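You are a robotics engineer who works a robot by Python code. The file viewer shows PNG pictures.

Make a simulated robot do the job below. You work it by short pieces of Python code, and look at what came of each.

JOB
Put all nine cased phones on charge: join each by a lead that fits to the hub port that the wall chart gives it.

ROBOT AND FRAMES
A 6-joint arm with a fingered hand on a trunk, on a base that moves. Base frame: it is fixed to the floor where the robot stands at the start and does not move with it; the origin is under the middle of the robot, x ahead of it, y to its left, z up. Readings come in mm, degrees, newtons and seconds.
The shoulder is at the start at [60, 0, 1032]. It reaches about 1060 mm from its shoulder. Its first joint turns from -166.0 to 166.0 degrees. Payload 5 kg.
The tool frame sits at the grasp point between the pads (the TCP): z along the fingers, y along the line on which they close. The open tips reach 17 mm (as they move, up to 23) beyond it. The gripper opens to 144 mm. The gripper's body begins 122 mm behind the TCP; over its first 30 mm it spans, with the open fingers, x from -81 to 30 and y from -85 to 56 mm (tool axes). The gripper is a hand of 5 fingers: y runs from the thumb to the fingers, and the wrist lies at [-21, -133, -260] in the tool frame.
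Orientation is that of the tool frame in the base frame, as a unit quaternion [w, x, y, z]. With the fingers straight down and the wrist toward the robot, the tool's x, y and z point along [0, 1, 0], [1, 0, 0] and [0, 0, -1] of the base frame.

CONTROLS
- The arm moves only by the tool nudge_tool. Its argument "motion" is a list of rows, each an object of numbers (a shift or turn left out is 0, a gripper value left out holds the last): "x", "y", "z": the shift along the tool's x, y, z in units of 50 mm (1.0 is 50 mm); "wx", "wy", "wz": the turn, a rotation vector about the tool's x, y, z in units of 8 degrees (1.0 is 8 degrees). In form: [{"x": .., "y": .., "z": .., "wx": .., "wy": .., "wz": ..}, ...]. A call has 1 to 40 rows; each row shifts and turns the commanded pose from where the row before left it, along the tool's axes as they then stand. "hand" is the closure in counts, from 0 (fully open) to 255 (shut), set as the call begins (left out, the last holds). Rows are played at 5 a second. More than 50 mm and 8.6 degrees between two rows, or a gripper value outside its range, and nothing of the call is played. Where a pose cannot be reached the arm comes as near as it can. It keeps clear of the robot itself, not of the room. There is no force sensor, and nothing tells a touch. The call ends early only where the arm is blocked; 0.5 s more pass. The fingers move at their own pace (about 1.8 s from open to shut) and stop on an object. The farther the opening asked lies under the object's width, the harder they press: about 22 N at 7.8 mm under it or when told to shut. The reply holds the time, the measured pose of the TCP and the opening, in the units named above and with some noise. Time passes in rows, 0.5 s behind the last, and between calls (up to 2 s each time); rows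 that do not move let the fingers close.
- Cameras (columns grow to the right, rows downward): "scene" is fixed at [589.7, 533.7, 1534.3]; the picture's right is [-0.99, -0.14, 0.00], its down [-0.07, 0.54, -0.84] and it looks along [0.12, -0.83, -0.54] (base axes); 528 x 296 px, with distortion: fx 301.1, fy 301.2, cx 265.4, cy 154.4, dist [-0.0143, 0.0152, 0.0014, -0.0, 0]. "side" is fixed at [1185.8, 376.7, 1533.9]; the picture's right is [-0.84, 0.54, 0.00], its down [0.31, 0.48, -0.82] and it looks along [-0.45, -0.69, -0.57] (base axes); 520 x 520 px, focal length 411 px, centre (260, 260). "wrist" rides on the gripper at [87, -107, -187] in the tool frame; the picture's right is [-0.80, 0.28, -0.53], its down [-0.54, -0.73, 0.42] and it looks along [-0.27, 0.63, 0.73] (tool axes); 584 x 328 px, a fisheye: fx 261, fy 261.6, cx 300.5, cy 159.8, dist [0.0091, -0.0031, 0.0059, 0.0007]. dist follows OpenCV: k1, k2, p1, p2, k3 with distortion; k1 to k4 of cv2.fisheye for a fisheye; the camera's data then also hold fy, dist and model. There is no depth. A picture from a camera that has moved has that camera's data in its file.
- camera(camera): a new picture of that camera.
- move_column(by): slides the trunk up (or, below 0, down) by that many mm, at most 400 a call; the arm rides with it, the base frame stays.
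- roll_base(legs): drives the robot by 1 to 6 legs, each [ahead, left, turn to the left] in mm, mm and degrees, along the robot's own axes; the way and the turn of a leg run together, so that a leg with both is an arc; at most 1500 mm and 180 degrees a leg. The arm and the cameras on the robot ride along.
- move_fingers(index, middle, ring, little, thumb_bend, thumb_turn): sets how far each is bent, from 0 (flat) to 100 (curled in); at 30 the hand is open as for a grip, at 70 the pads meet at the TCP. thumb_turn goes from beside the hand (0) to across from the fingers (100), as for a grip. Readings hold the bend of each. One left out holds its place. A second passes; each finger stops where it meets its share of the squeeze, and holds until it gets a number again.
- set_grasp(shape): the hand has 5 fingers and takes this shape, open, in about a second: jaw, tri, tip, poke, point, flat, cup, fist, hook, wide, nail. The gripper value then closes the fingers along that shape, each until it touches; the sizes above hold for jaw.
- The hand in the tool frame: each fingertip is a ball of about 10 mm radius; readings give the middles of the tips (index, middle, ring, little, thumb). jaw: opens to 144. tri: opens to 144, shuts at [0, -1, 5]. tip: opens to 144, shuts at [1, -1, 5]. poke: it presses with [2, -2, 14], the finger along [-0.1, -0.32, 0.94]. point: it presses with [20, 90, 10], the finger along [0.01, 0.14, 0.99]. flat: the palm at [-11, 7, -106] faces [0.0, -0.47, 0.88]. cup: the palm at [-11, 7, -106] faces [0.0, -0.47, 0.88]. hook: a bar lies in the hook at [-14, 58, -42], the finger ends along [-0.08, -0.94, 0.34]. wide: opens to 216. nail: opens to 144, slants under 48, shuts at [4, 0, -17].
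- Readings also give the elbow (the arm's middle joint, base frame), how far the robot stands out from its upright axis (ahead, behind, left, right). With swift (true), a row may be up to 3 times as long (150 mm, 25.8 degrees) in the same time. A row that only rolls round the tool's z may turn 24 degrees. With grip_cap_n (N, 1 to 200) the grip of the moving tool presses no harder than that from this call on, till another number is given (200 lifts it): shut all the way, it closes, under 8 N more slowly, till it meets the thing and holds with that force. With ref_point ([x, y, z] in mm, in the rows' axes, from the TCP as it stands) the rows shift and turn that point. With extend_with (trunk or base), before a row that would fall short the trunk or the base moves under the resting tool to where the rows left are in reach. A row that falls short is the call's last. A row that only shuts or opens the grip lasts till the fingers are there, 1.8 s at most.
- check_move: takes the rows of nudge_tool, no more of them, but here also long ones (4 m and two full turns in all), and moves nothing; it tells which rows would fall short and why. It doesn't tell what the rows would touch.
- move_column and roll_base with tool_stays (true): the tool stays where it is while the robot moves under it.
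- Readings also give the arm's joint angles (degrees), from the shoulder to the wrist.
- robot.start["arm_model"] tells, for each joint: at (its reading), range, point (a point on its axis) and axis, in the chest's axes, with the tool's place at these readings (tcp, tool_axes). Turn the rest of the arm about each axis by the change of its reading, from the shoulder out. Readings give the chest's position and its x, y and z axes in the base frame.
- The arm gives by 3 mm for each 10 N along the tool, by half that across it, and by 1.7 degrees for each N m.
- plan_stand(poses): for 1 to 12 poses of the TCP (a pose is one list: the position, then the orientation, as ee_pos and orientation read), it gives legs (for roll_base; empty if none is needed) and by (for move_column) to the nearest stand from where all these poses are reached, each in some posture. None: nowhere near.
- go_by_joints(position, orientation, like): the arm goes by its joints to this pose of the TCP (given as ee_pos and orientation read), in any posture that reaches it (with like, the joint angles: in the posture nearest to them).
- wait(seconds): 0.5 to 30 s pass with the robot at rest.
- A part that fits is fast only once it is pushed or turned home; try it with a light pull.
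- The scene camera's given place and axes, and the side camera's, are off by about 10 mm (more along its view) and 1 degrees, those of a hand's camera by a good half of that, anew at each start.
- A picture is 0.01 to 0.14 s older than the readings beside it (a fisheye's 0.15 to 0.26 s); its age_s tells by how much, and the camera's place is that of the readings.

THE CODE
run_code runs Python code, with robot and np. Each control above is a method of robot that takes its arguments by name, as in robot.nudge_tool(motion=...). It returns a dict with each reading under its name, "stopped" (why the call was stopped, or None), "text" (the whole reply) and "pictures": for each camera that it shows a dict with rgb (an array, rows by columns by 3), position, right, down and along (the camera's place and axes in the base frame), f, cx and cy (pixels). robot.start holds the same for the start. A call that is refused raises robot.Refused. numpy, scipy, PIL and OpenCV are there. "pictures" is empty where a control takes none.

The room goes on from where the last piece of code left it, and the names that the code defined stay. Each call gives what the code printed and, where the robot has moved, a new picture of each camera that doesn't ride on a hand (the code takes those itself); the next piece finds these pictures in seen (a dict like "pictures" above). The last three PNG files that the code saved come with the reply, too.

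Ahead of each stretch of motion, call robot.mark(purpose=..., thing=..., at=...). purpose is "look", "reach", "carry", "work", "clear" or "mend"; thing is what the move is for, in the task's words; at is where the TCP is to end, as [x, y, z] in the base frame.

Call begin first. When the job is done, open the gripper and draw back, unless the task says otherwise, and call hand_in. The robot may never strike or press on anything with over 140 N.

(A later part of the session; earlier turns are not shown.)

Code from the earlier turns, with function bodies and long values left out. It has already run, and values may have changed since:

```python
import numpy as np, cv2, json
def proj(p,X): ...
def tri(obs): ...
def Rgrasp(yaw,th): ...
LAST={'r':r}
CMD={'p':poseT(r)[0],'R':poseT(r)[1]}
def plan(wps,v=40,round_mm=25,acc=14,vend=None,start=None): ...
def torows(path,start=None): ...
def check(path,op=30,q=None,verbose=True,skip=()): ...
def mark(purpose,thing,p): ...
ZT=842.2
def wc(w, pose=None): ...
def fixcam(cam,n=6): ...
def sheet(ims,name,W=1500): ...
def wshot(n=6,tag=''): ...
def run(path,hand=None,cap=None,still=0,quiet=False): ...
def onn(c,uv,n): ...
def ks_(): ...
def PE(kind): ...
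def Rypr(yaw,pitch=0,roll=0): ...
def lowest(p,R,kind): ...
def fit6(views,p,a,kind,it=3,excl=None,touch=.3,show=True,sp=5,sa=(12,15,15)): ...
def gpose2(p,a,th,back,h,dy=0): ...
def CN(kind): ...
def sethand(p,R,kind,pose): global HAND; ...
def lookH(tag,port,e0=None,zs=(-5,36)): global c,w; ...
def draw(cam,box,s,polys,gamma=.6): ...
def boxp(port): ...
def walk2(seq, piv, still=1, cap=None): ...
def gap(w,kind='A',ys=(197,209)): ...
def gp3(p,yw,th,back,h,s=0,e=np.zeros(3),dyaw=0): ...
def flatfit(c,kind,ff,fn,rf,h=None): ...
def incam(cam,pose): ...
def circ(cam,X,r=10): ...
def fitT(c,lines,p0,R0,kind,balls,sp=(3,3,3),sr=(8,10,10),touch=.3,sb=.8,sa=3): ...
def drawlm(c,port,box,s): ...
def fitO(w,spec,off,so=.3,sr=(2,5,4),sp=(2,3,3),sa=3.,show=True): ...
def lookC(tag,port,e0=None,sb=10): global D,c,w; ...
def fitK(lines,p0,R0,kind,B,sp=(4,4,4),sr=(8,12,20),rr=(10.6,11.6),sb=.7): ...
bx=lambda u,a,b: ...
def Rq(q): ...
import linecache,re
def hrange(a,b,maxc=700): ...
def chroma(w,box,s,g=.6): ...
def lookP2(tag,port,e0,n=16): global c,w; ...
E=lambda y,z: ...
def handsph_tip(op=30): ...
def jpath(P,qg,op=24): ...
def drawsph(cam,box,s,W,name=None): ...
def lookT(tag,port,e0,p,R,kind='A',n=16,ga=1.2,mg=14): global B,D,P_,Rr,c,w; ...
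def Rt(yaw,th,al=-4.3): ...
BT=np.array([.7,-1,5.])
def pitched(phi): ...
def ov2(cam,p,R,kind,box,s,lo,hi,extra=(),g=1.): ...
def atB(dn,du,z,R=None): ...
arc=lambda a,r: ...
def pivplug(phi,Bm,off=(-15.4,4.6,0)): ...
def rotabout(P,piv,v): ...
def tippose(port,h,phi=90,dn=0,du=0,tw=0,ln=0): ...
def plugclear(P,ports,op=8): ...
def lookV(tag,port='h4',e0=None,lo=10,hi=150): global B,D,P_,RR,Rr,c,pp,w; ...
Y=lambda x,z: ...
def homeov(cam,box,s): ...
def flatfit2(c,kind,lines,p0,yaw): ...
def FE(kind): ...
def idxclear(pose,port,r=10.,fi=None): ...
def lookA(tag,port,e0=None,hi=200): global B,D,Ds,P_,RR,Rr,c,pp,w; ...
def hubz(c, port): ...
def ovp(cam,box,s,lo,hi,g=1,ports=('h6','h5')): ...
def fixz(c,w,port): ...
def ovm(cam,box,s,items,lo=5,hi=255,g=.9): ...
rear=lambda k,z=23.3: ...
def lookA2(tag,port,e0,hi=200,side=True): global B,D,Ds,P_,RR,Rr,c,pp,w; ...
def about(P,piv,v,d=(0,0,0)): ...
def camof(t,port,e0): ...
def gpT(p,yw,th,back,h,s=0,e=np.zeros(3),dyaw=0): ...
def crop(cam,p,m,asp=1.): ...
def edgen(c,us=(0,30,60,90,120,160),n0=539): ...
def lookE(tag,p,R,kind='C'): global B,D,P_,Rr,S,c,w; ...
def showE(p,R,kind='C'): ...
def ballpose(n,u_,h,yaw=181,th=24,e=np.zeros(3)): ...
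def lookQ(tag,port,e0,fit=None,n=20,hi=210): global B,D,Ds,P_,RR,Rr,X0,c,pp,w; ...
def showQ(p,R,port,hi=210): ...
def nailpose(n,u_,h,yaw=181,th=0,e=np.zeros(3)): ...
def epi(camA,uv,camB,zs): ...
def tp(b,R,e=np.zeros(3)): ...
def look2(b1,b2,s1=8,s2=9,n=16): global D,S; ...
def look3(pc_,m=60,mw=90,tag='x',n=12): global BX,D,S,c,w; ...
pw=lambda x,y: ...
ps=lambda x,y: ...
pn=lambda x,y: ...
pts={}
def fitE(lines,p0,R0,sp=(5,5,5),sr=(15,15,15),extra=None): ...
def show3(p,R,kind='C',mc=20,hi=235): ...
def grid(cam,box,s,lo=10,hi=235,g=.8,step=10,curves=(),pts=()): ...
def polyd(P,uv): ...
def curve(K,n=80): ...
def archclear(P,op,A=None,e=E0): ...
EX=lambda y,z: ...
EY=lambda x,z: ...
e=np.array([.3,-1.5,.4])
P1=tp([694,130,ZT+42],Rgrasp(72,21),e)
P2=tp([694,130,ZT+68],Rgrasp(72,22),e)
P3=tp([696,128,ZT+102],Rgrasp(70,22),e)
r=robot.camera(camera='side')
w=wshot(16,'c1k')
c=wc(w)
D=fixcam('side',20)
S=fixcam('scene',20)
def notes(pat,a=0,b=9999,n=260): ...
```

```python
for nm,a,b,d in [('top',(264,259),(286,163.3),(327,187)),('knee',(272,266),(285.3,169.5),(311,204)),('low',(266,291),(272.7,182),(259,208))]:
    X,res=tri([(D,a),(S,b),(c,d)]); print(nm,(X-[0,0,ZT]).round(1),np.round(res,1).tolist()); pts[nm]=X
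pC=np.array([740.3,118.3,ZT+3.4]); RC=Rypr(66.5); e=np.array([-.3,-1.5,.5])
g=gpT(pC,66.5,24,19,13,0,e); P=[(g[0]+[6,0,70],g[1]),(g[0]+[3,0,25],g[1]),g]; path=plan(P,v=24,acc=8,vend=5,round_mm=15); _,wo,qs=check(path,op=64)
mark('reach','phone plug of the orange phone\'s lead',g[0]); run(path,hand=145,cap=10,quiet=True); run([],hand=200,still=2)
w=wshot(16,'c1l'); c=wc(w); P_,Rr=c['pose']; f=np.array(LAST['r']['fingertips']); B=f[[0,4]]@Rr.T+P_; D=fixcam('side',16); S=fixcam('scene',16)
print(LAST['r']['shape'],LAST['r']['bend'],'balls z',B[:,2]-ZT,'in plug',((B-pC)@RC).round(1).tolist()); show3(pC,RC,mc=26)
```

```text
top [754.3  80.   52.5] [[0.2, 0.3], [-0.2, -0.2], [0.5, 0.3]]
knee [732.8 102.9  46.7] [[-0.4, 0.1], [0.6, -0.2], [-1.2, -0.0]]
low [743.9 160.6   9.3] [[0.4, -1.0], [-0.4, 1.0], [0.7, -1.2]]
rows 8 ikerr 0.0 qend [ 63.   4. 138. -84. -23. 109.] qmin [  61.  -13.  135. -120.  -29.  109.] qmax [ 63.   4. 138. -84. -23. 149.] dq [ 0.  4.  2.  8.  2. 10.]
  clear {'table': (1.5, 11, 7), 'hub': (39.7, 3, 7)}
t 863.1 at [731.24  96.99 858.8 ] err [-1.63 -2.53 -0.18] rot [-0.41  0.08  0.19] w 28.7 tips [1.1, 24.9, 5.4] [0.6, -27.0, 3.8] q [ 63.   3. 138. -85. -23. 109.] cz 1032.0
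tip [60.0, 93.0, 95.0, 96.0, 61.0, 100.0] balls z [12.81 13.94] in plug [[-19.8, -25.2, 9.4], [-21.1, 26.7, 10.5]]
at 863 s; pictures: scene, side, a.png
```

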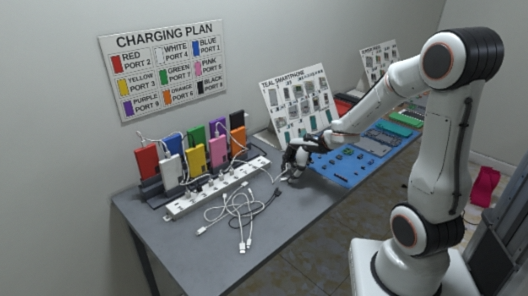

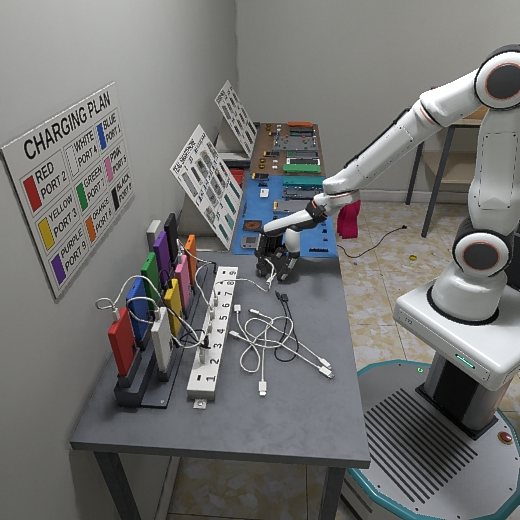

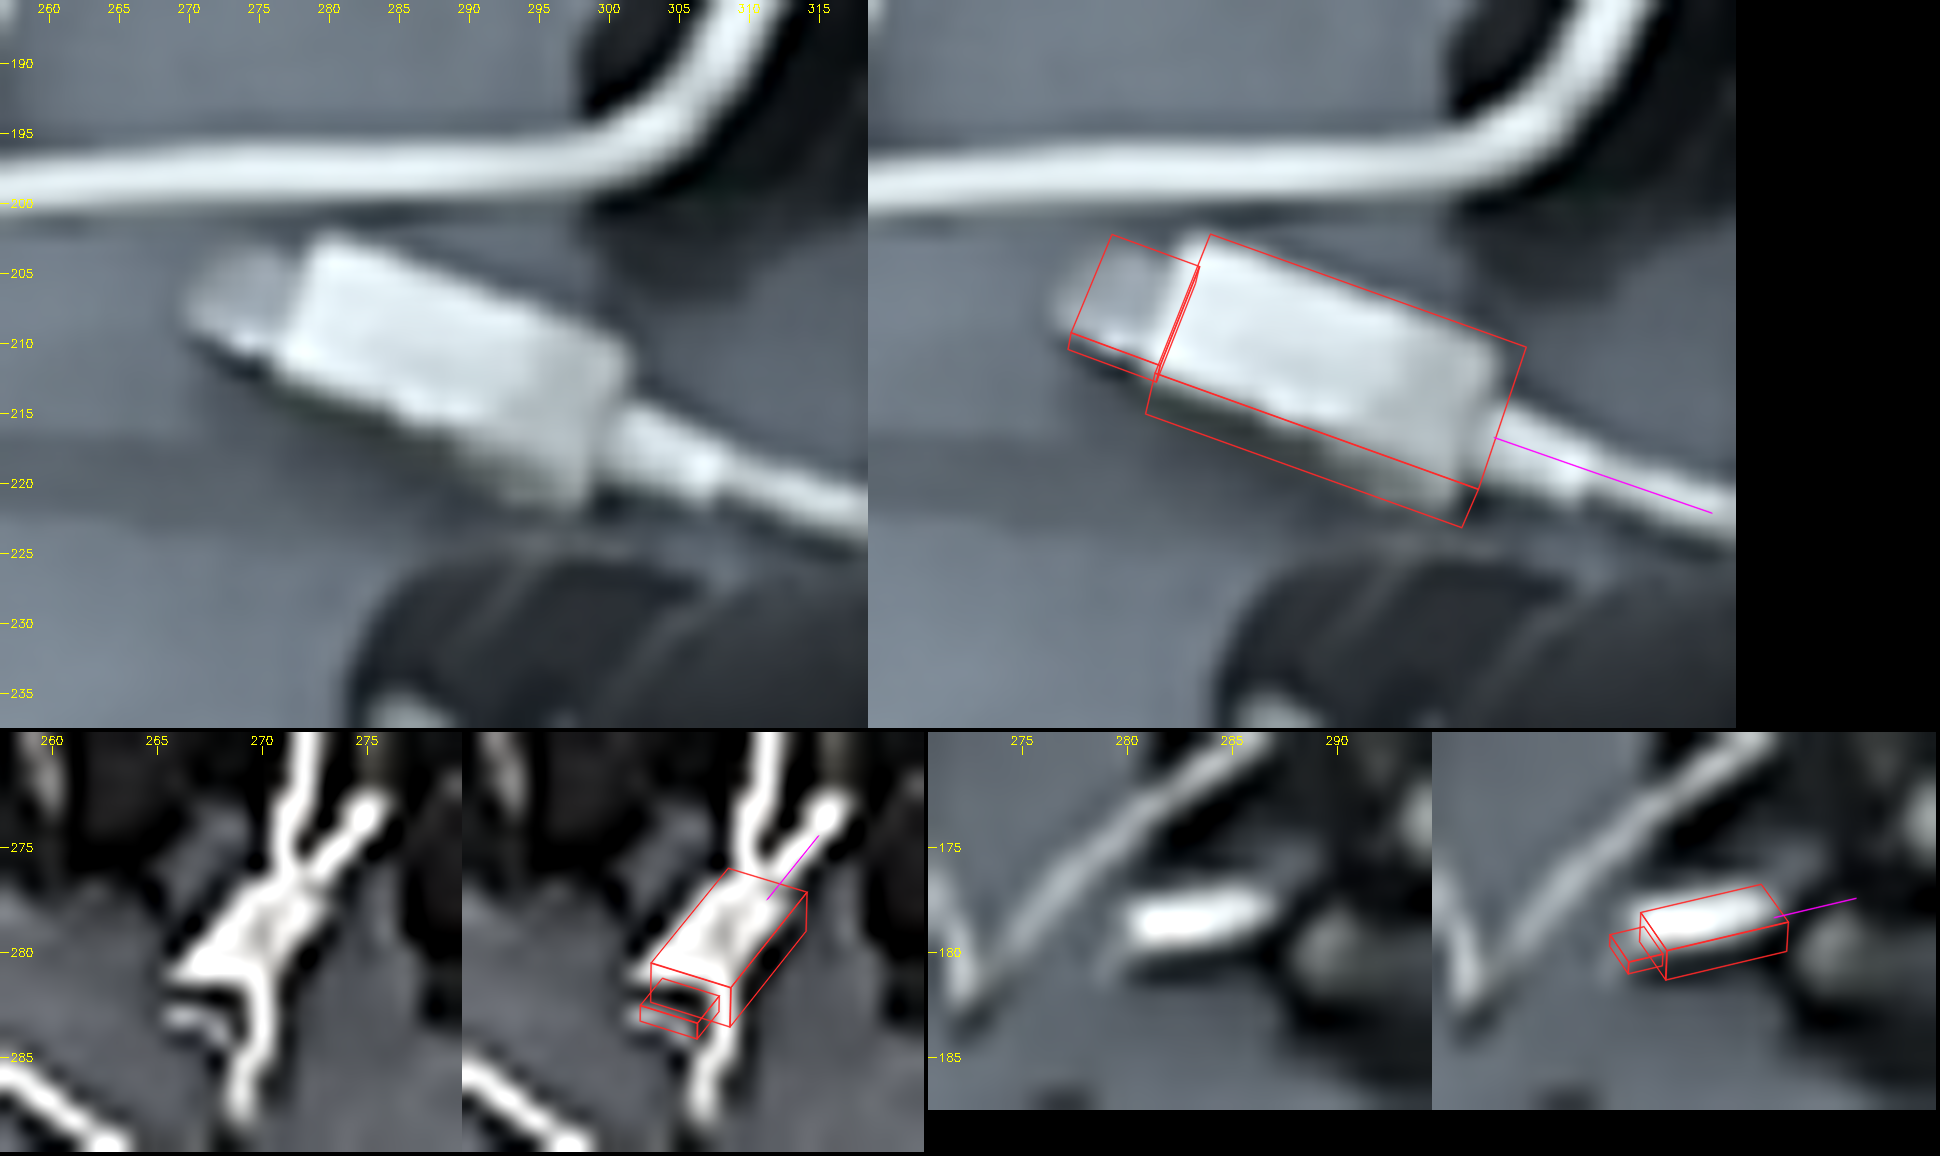

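```python
pC=pC+RC[:,0]*1.3; e=c['pose'][0]-CMD['p']; print(e); e=np.array([-.8,-2.,.3])
g=gpT(pC,66.5,24,17.5,10.9,.7,e); run([g],still=1,quiet=True); run([],hand=255,cap=4,still=5)
b0=g[0]+g[1]@BT+e
P=[tp([700,98,b0[2]],Rgrasp(100,24),e),tp([655,105,b0[2]],Rgrasp(145,24),e),tp([615,135,b0[2]],Rgrasp(178,24),e)]
path=plan(P,v=24,acc=6,vend=6,round_mm=25); _,wo,qs=check(path,op=8); rr_=robot.check_move(motion=torows(path))['text']; print(rr_[:60]); assert 'every row' in rr_
f=LAST['r']['fingertips']; assert 25<f[0][1]-f[4][1]<33
mark('carry','phone plug of the orange phone\'s lead: slide it to the table edge',P[-1][0]); run(path,still=1)
look3(np.array([660,150,850.]),m=66,mw=100)
```

```text
[-1.51 -2.52  0.48]
t 866.0 at [735.3  100.09 858.5 ] err [ 0.16 -2.23  1.42] rot [-0.41  0.08  0.19] w 2.7 tips [1.6, 10.3, 6.1] [1.2, -13.7, 3.6] q [ 62.   4. 138. -84. -23. 109.] cz 1032.0
rows 30 ikerr 0.0 qend [  58.   27.  105. -121. -101.   98.] qmin [  58.    4.  105. -121. -101.   98.] qmax [ 72.  27. 137. -84. -24. 111.] dq [2. 1. 2. 3. 4. 1.]
  clear {'table': (-0.4, 11, 0), 'hub': (60.2, 6, 0)}
every row is in reach
fingertips at the last pose, as now be
Traceback (most recent call last):
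  File "code624", line 6, in <module>
    f=LAST['r']['fingertips']; assert 25<f[0][1]-f[4][1]<33
                                      ^^^^^^^^^^^^^^^^^^^^^
AssertionError
at 866 s; pictures: scene, side
```

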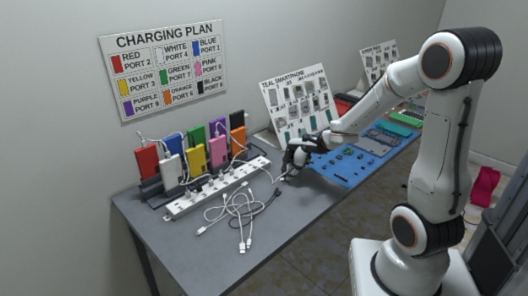

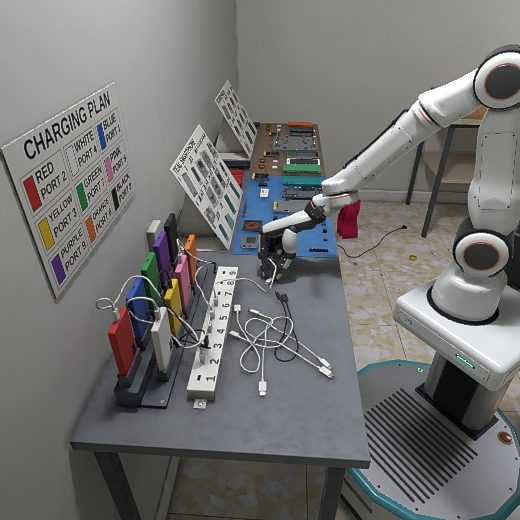

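```python
w=wshot(12,'c1m'); c=wc(w); P_,Rr=c['pose']; f=np.array(LAST['r']['fingertips']); B=f[[0,4]]@Rr.T+P_; D=fixcam('side',16); S=fixcam('scene',16)
print('balls z',B[:,2]-ZT,'in plug',((B-pC)@RC).round(1).tolist()); show3(pC,RC,mc=26)
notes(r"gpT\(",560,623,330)
```

```text
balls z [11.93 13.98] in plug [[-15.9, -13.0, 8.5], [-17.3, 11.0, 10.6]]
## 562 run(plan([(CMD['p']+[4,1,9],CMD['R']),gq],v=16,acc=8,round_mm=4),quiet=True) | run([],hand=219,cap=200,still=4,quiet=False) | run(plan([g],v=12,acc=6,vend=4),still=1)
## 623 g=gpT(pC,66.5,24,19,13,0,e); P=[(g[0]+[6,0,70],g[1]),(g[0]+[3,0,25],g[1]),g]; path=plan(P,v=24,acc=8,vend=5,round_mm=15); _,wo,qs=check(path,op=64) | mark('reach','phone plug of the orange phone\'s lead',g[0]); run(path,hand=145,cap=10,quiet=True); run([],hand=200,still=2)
at 866 s; pictures: a.png
```

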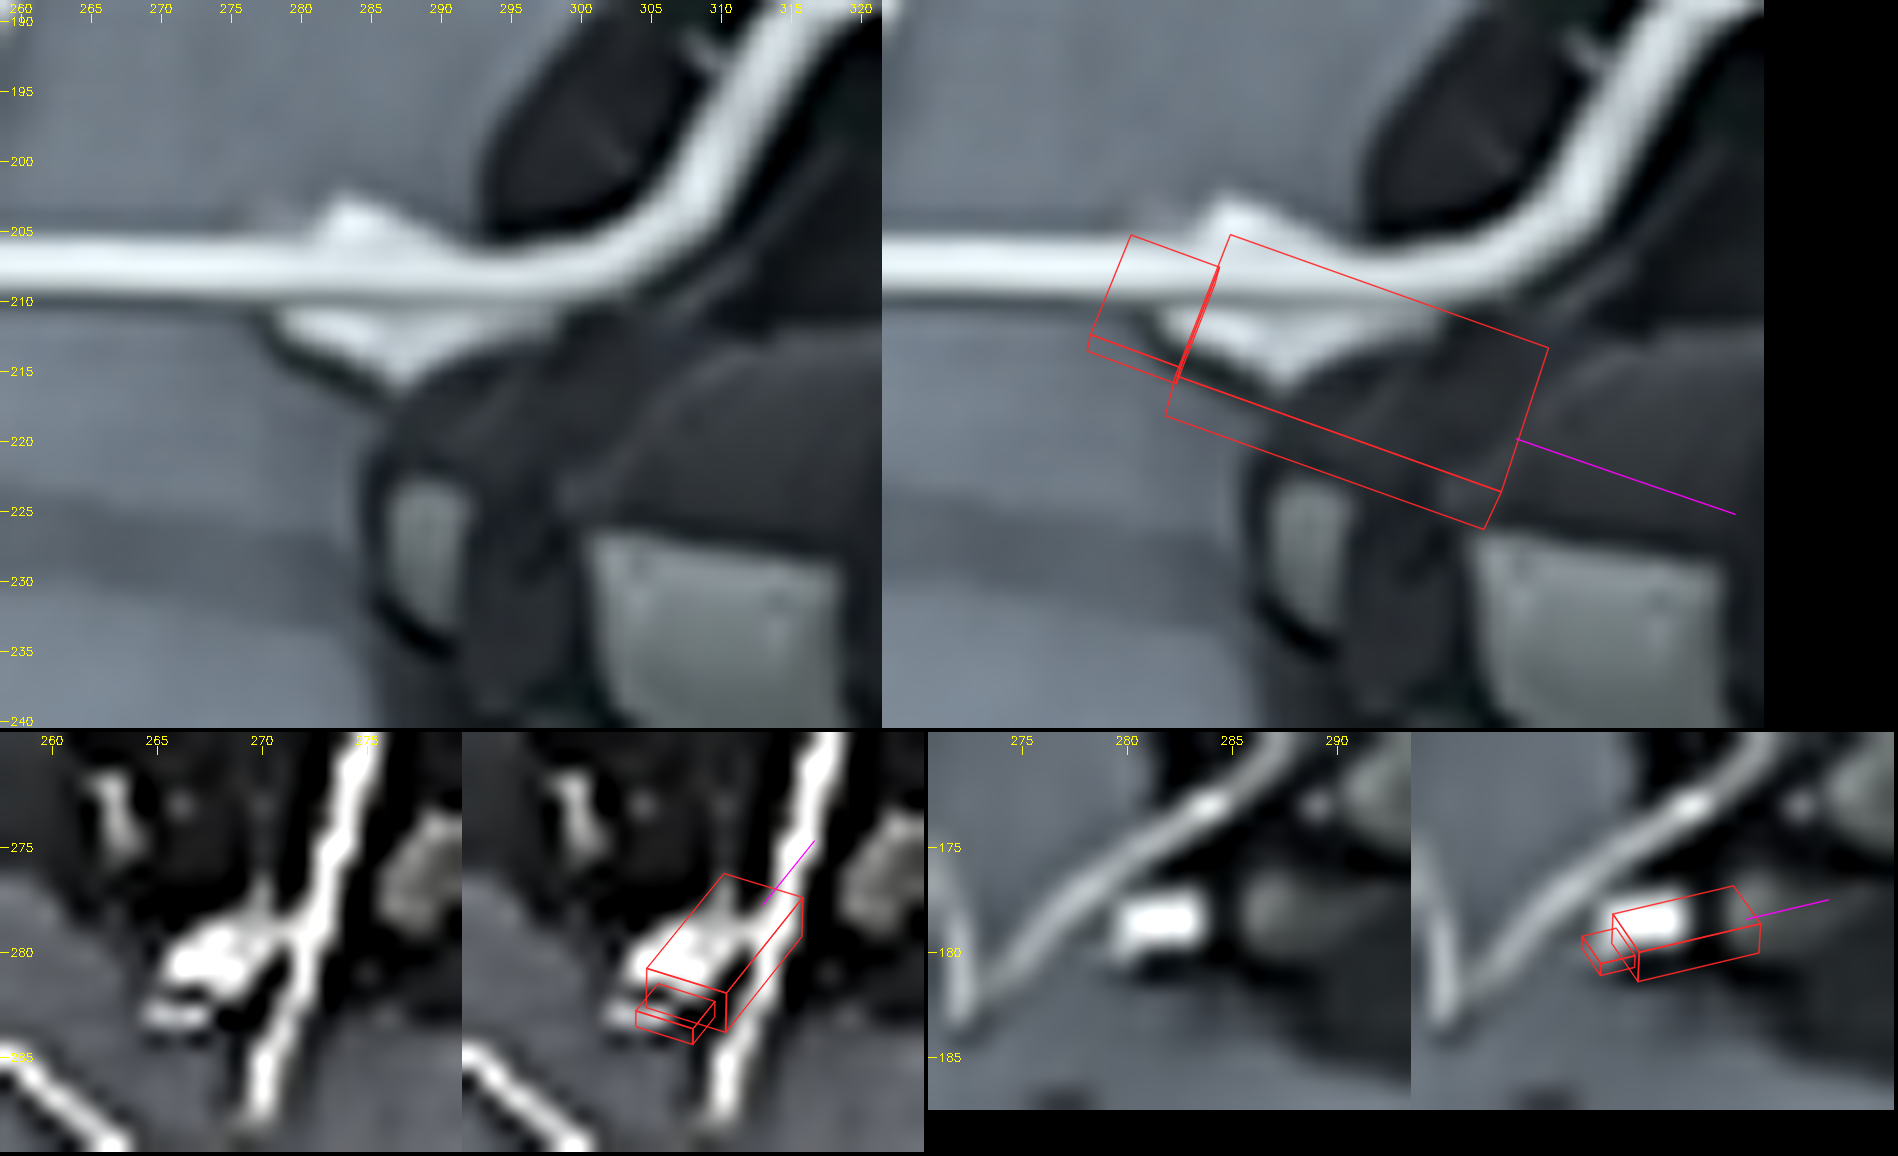

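```python
z0=b0[2]-.3
P=[tp([b0[0]-3,b0[1]-1,z0],Rt(68,24,-3),e),tp([700,98,z0],Rt(100,24,-3),e),tp([655,105,z0],Rt(145,24,-2),e),tp([615,135,z0],Rt(178,24,-2),e)]
path=plan(P,v=24,acc=6,vend=6,round_mm=25); _,wo,qs=check(path,op=8)
mark('carry','phone plug of the orange phone\'s lead: slide it to the table edge',P[-1][0]); run(path,still=1)
look3(np.array([660,150,850.]),m=66,mw=100)
```

```text
rows 31 ikerr 0.0 qend [  59.   28.  105. -119. -102.   98.] qmin [  59.    4.  105. -119. -102.   98.] qmax [ 73.  28. 139. -76. -24. 106.] dq [2. 1. 2. 4. 4. 5.]
  clear {'table': (-1.3, 11, 2), 'hub': (61.6, 6, 0)}
t 872.5 at [620.45 135.33 857.  ] err [ 1.94 -2.4   0.19] rot [-0.56 -0.07  0.21] w 2.3 tips [2.6, 7.0, 4.3] [1.2, -11.4, 2.8] q [  59.   27.  105. -120. -102.   98.] cz 1032.2
[(225, 223, 370, 355), (228, 143, 355, 241), (194, 112, 494, 312)] [5, 6, 4] [(660, 725), (588, 762), (800, 1200)]
at 873 s; pictures: scene, side, a.png
```

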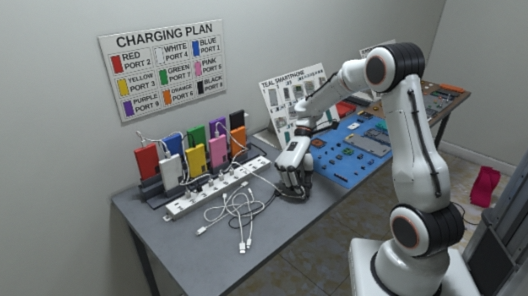

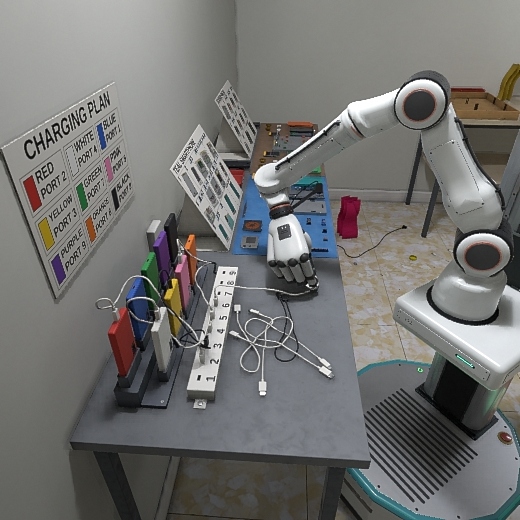

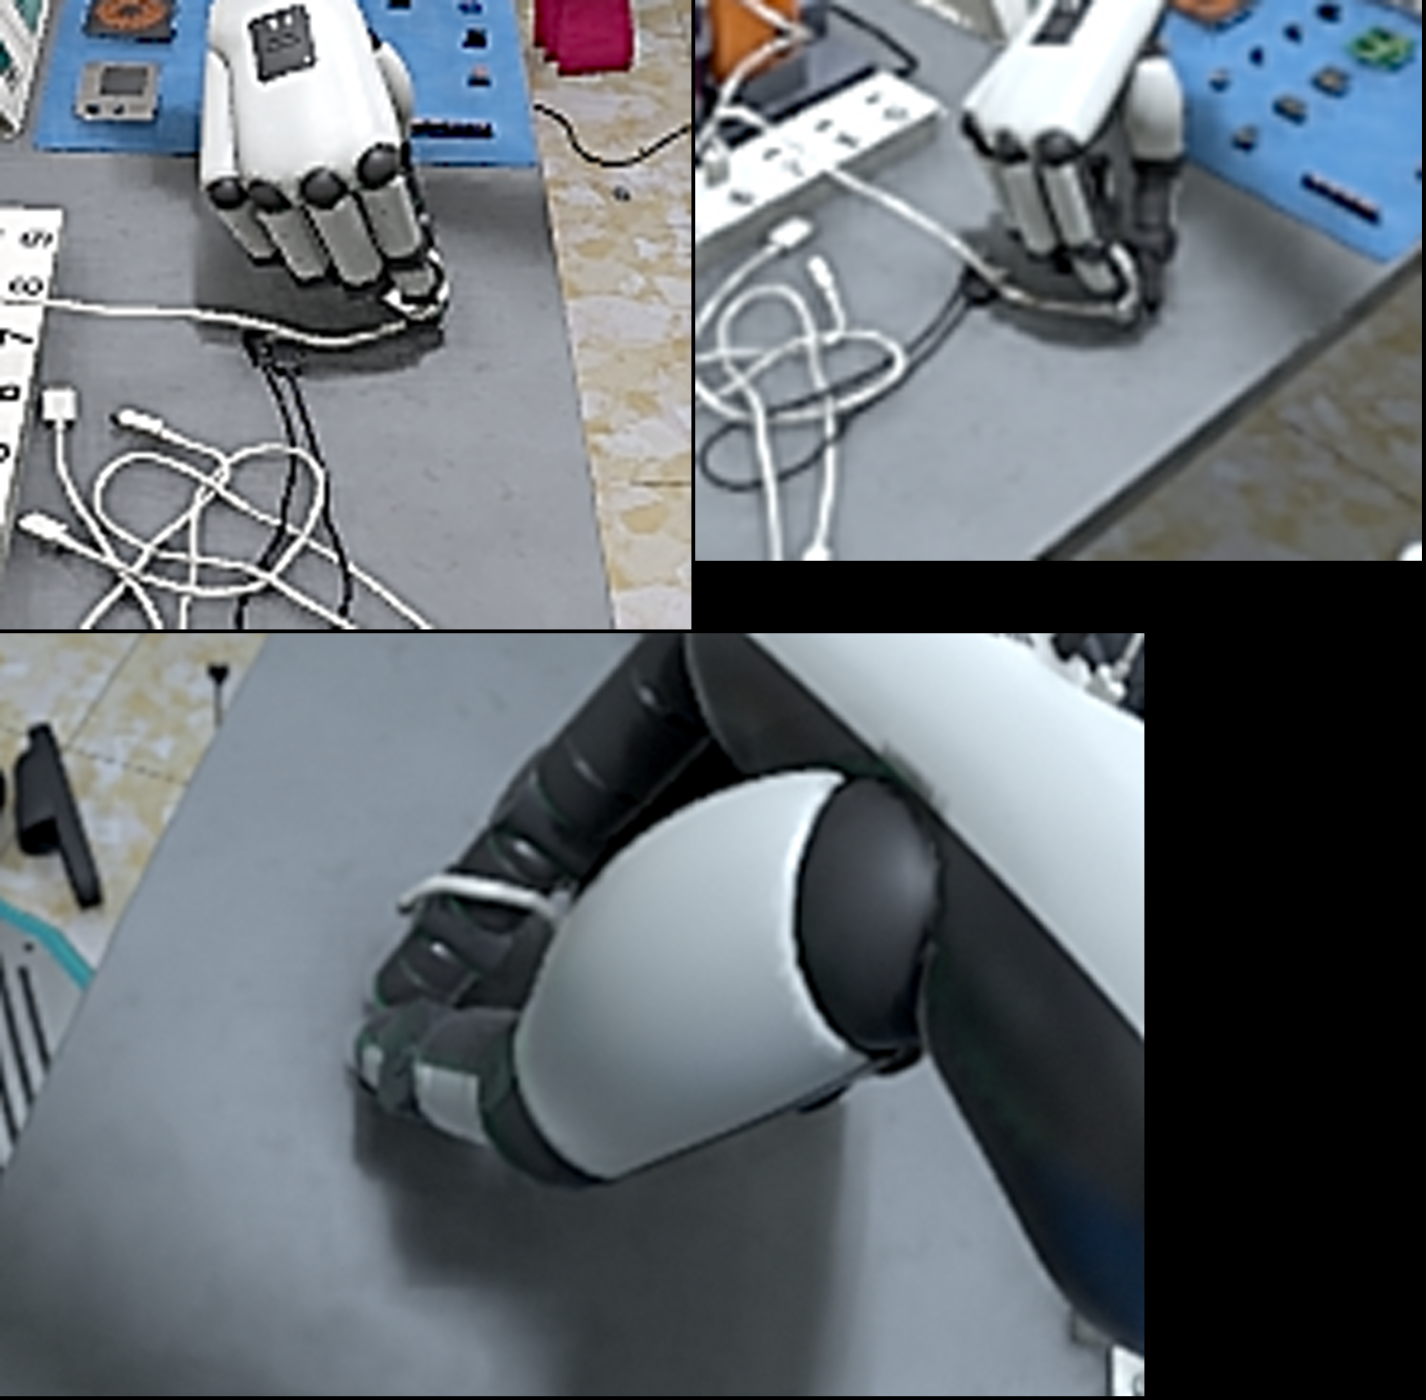

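```python
D=fixcam('side',30); S=fixcam('scene',30)
sheet([grid(D,(275,262,330,305),17,step=5,g=.6),grid(S,(272,168,322,208),18,step=5,g=.6),grid(c,(270,160,360,240),8,g=.6)],'a.png',1960)
P_,Rr=c['pose']; f=np.array(LAST['r']['fingertips']); B=f[[0,4]]@Rr.T+P_; print(B-[0,0,ZT],proj(D,B),proj(S,B))
```

```text
[[616.29 142.49  13.25]
 [617.34 124.01  13.62]] [[314.36 286.42]
 [313.65 282.07]] [[303.06 196.82]
 [306.3  194.08]]
at 873 s; pictures: a.png
```

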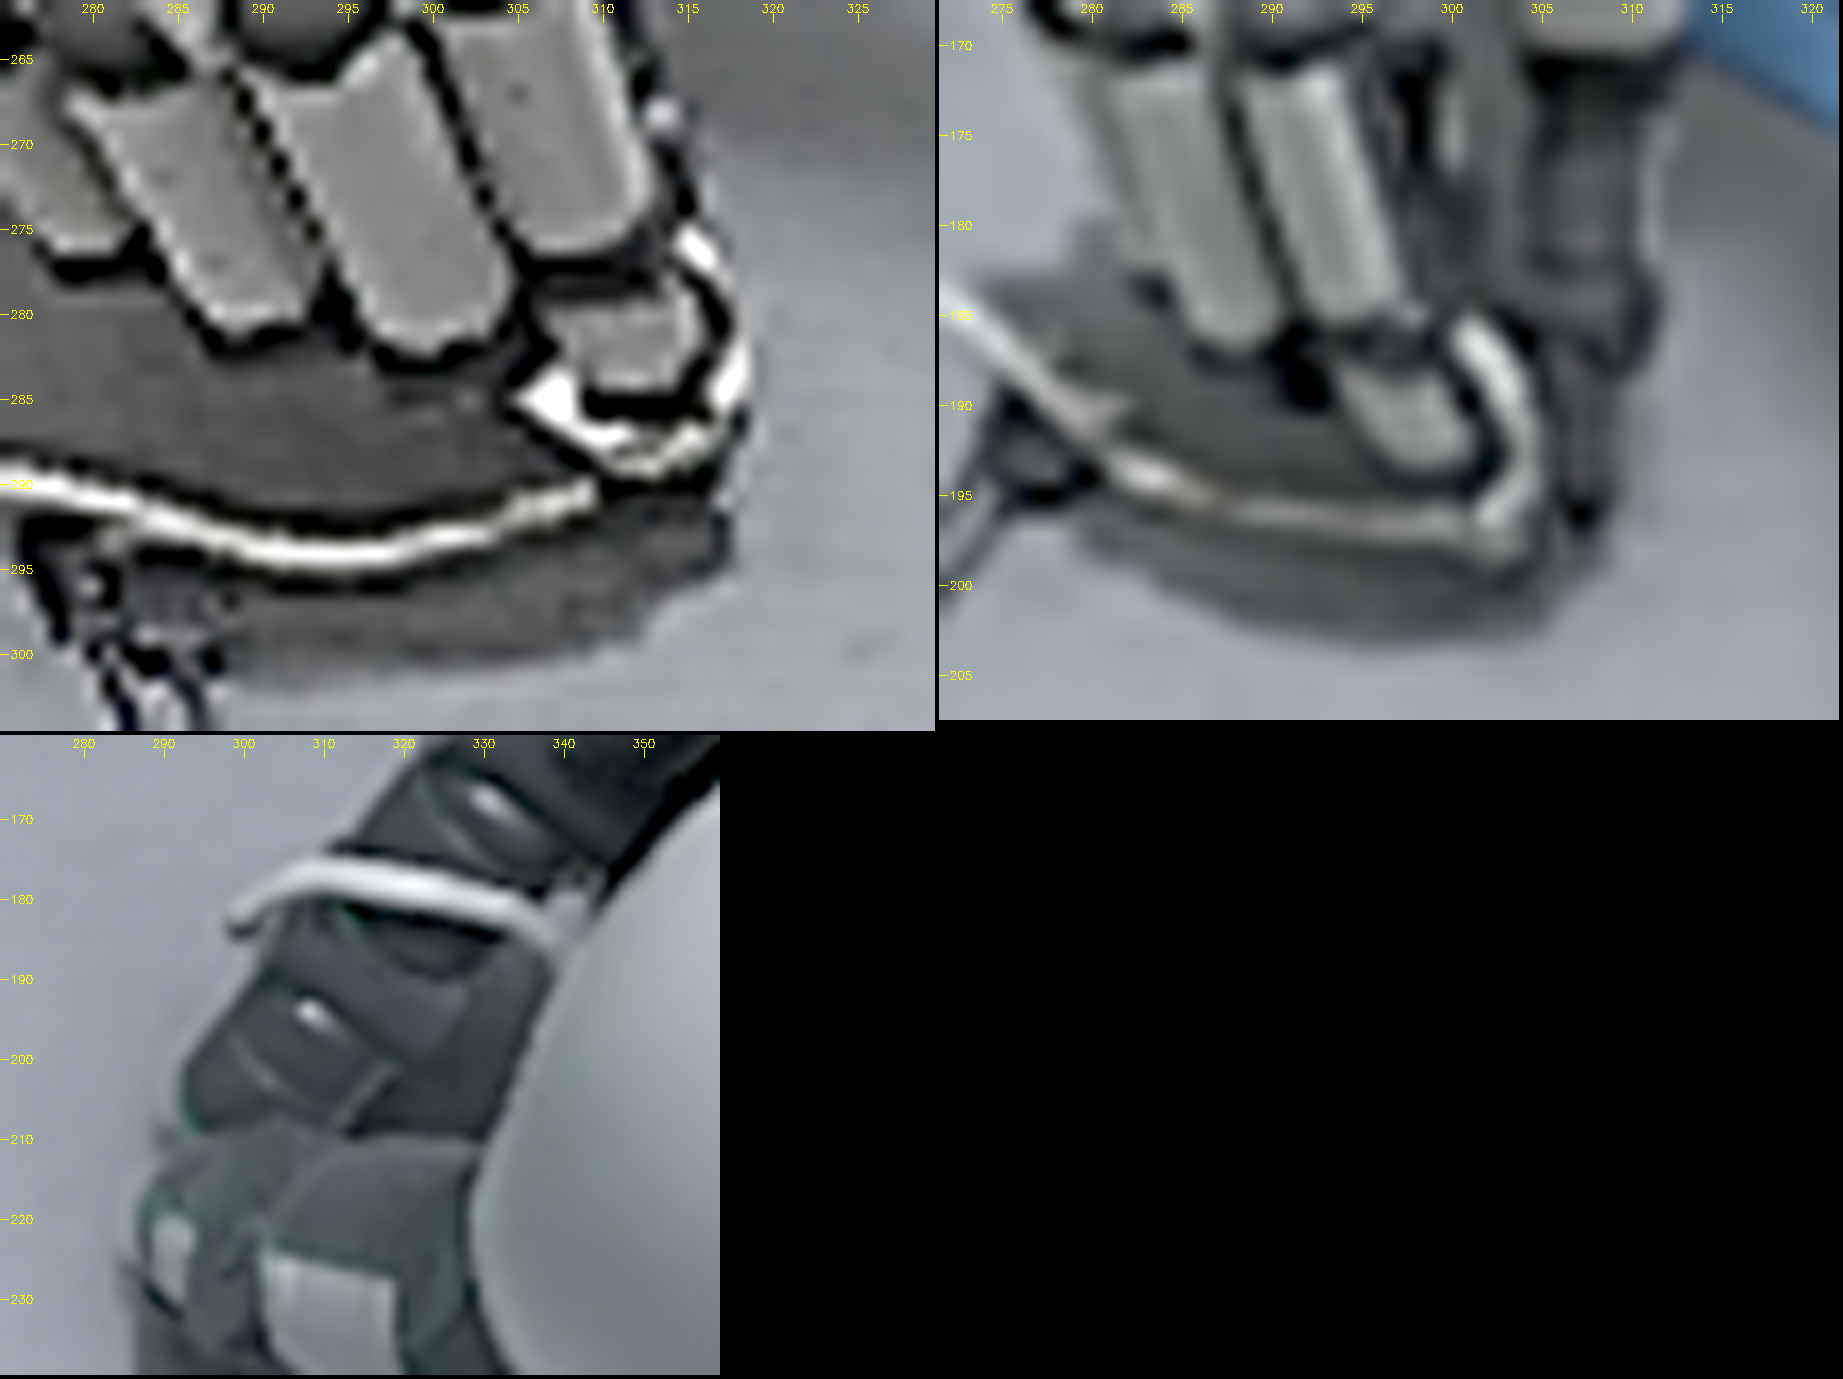

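```python
P=[tp([628,130,ZT+28],Rgrasp(178,16),e),tp([655,118,ZT+62],Rgrasp(176,2),e),tp([672,112,ZT+100],Rgrasp(176,-4),e)]
path=plan(P,v=16,acc=6,round_mm=12); check(path,op=44)
mark('clear','phone plug of the orange phone\'s lead',P[-1][0]); run([(CMD['p']+[0,0,1.5],CMD['R'])],hand=185,cap=12,still=2,quiet=True); run(path,still=2)
look3(np.array([660,150,860.]),m=66,mw=100)
```

```text
rows 13 ikerr 0.0 qend [  63.    8.  111. -117.  -91.   79.] qmin [  59.    8.  105. -121. -101.   79.] qmax [  63.   27.  112. -117.  -90.   97.] dq [1. 2. 1. 1. 2. 2.]
  clear {'table': (0.5, 11, 0)}
t 876.7 at [674.13 114.29 947.3 ] err [ 0.92 -0.69  0.36] rot [-0.61  0.14  0.22] w 38.8 tips [1.6, 31.9, 6.0] [0.7, -31.4, 5.0] q [  63.    8.  111. -117.  -91.   80.] cz 1032.1
[(225, 220, 370, 352), (228, 141, 355, 239), (109, 95, 409, 295)] [5, 6, 4] [(660, 725), (588, 762), (800, 1200)]
at 877 s; pictures: scene, side, a.png
```

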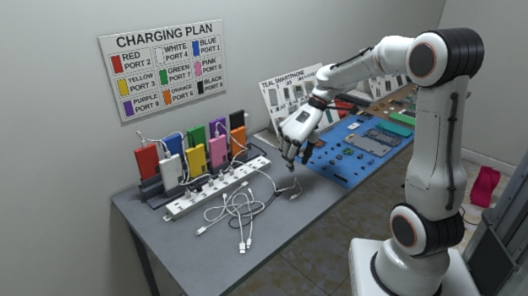

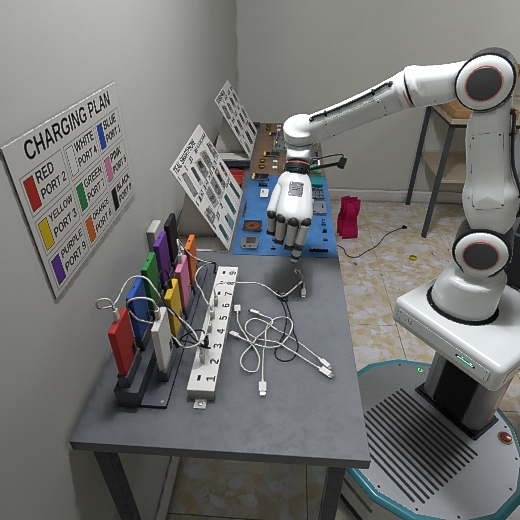

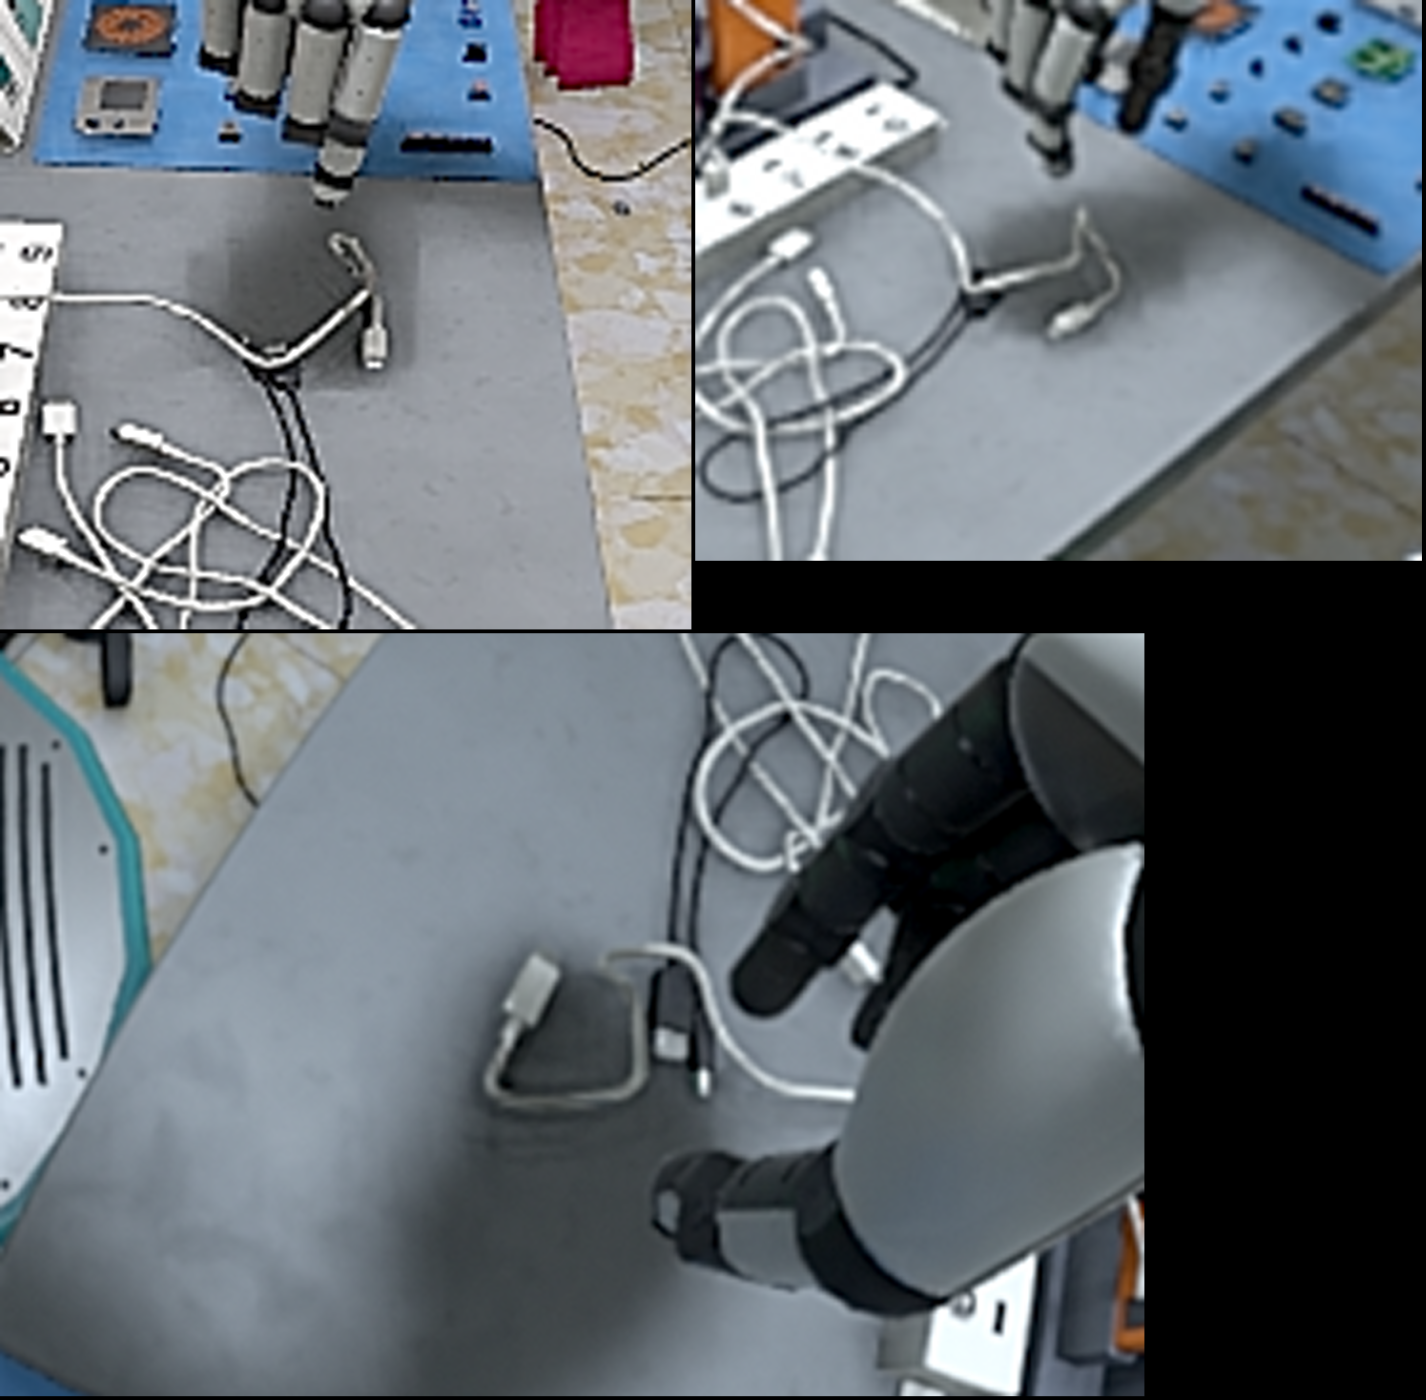

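```python
w=wshot(16,'c1n'); c=wc(w); D=fixcam('side',24); S=fixcam('scene',24)
sheet([grid(c,(228,165,318,232),12,step=5),grid(D,(272,264,314,304),20,step=5),grid(S,(270,172,310,204),17,step=5)],'a.png',1960)
```

```text
at 877 s; pictures: a.png
```

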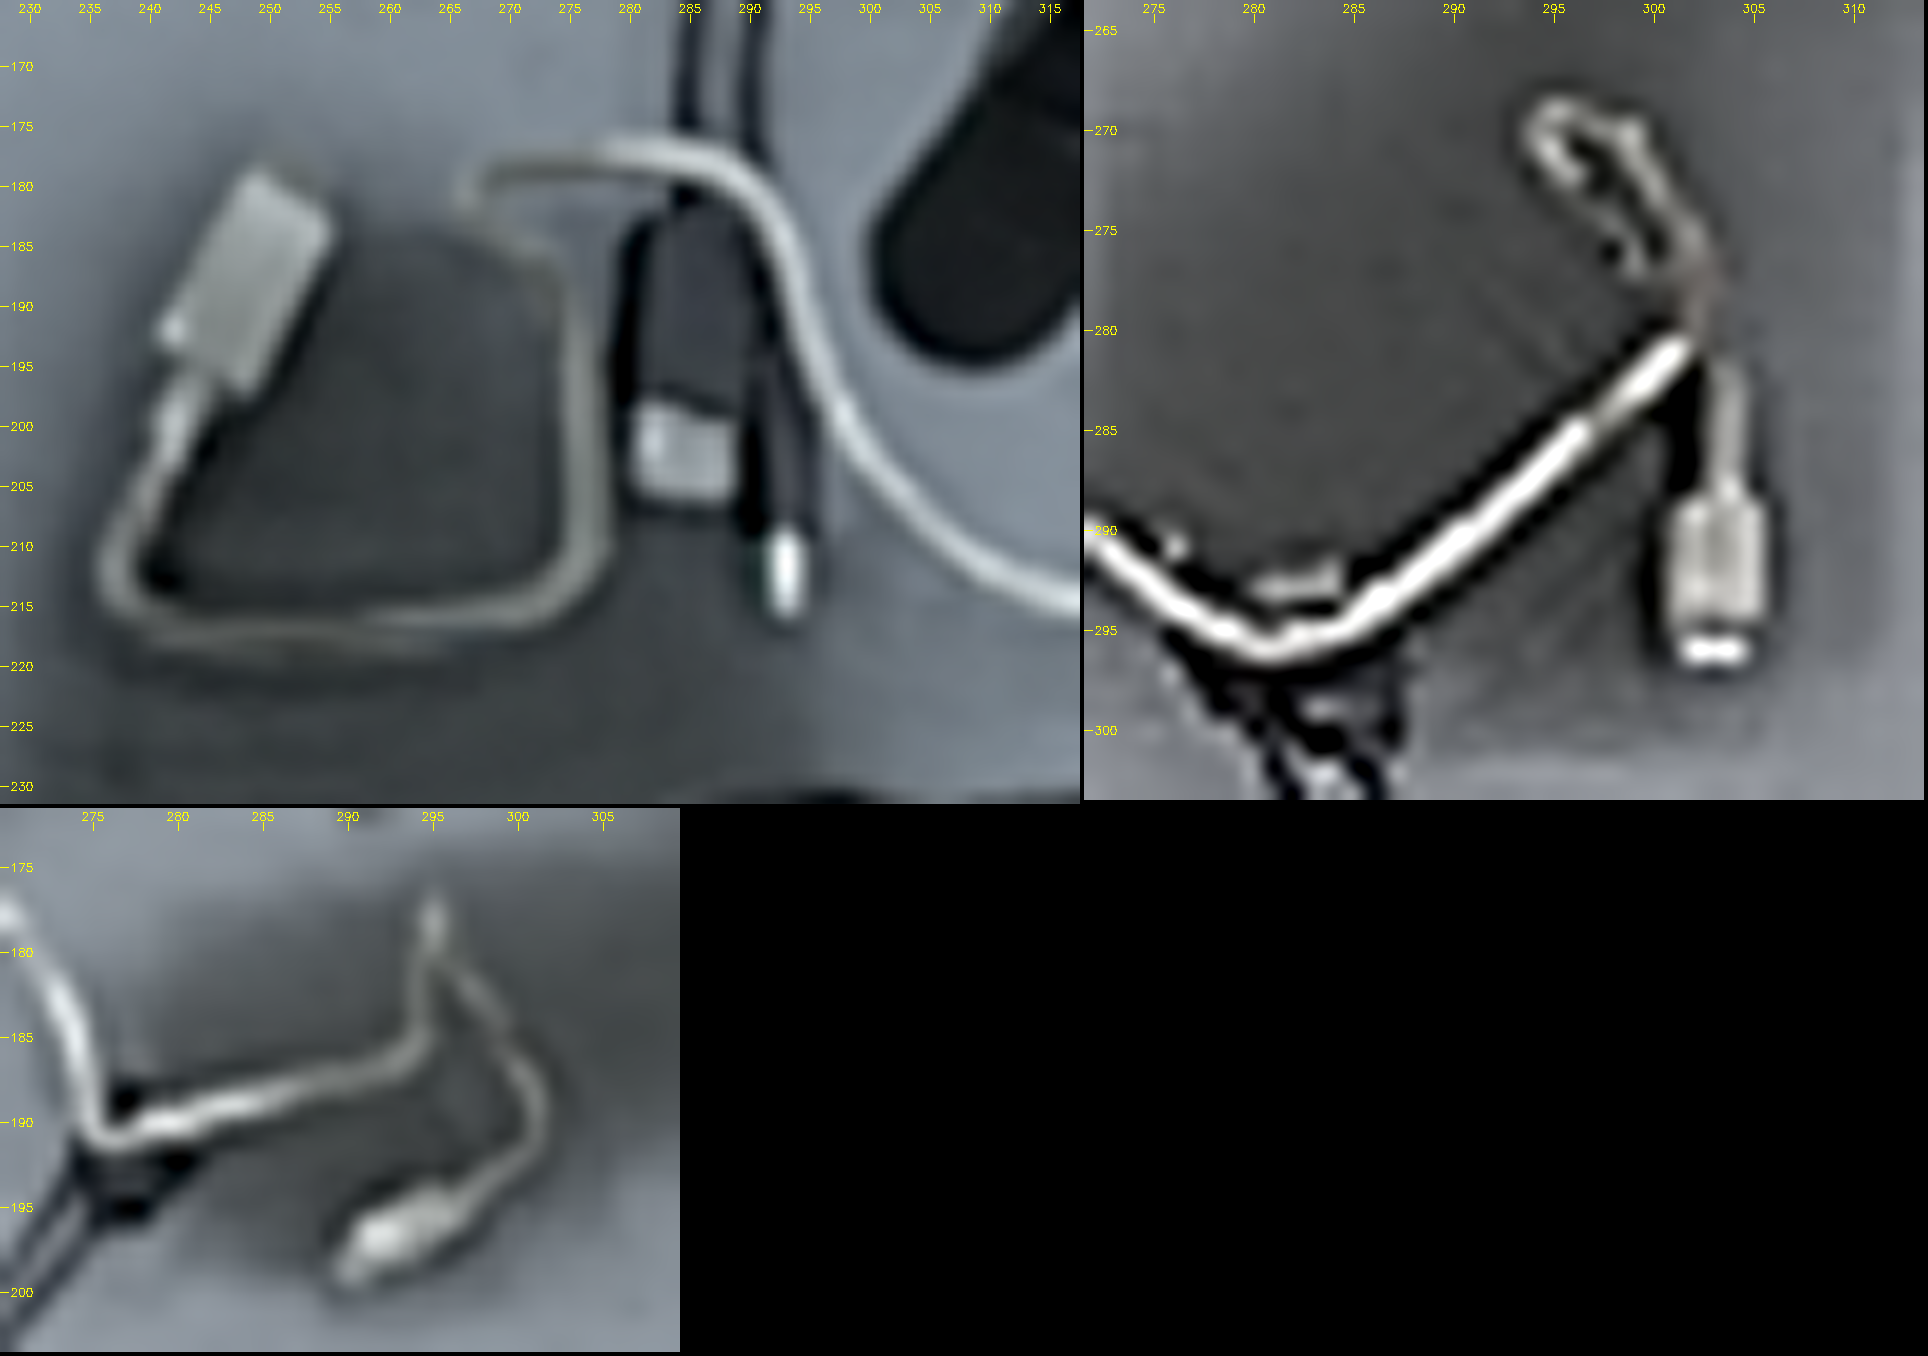

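```python
pts={}
for nm,a,b,d in [('front',(303,294.3),(291.3,197.5),(251.8,181.3)),('rear',(303.3,288.7),(296.3,195),(244.5,194.7)),('b1',(303.8,282),(301,190.5),(237.5,212.5)),('b1b',(302,276.5),(300,187),(247,217.5)),('top1',(294.5,269.5),(295,179),(274.5,214.5)),('top2',(298.7,270),(295,177.5),(276,205)),('k1',(302,277),(294.3,184),(274,187)),('knee',(301.6,280.7),(293,186.5),(267,180)),('low',(281,296),(276,191),(291,180))]:
    X,res=tri([(D,a),(S,b),(c,d)]); print(nm,(X-[0,0,ZT]).round(1),np.round(res,1).tolist()); pts[nm]=X
dv=pts['front']-pts['rear']; yw=np.degrees(np.arctan2(dv[1],dv[0])); pt=np.degrees(np.arcsin(-dv[2]/np.linalg.norm(dv))); print(yw,pt,np.linalg.norm(dv))
```

```text
front [646.8 168.4   6.5] [[0.0, -0.2], [-0.2, 0.0], [-0.4, 0.0]]
rear [644.5 145.9   6.7] [[0.3, 0.0], [-0.4, -0.2], [-0.6, 0.4]]
b1 [644.  119.8  10.2] [[-0.1, -0.2], [-0.0, 0.2], [-0.1, -0.1]]
b1b [651.3 115.7  22.6] [[-0.8, 0.6], [0.4, -0.6], [-1.3, -1.4]]
top1 [671.5 122.5  50.1] [[-0.2, 0.6], [0.2, -0.6], [-0.7, -0.6]]
top2 [664.4 130.1  59.4] [[-1.5, -0.9], [0.5, 0.6], [-1.1, -2.0]]
k1 [654.6 150.4  51.7] [[-1.1, -0.9], [-0.7, -0.2], [-4.5, -1.7]]
knee [651.9 158.1  44.7] [[0.2, -0.6], [-0.4, 0.3], [-0.4, 0.4]]
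low [698.7 193.3  18. ] [[2.3, -0.0], [-0.9, 0.1], [1.8, 2.7]]
84.33010808301506 0.37771941715691487 22.58451610768743
at 877 s; pictures: none, as the robot has not moved
```

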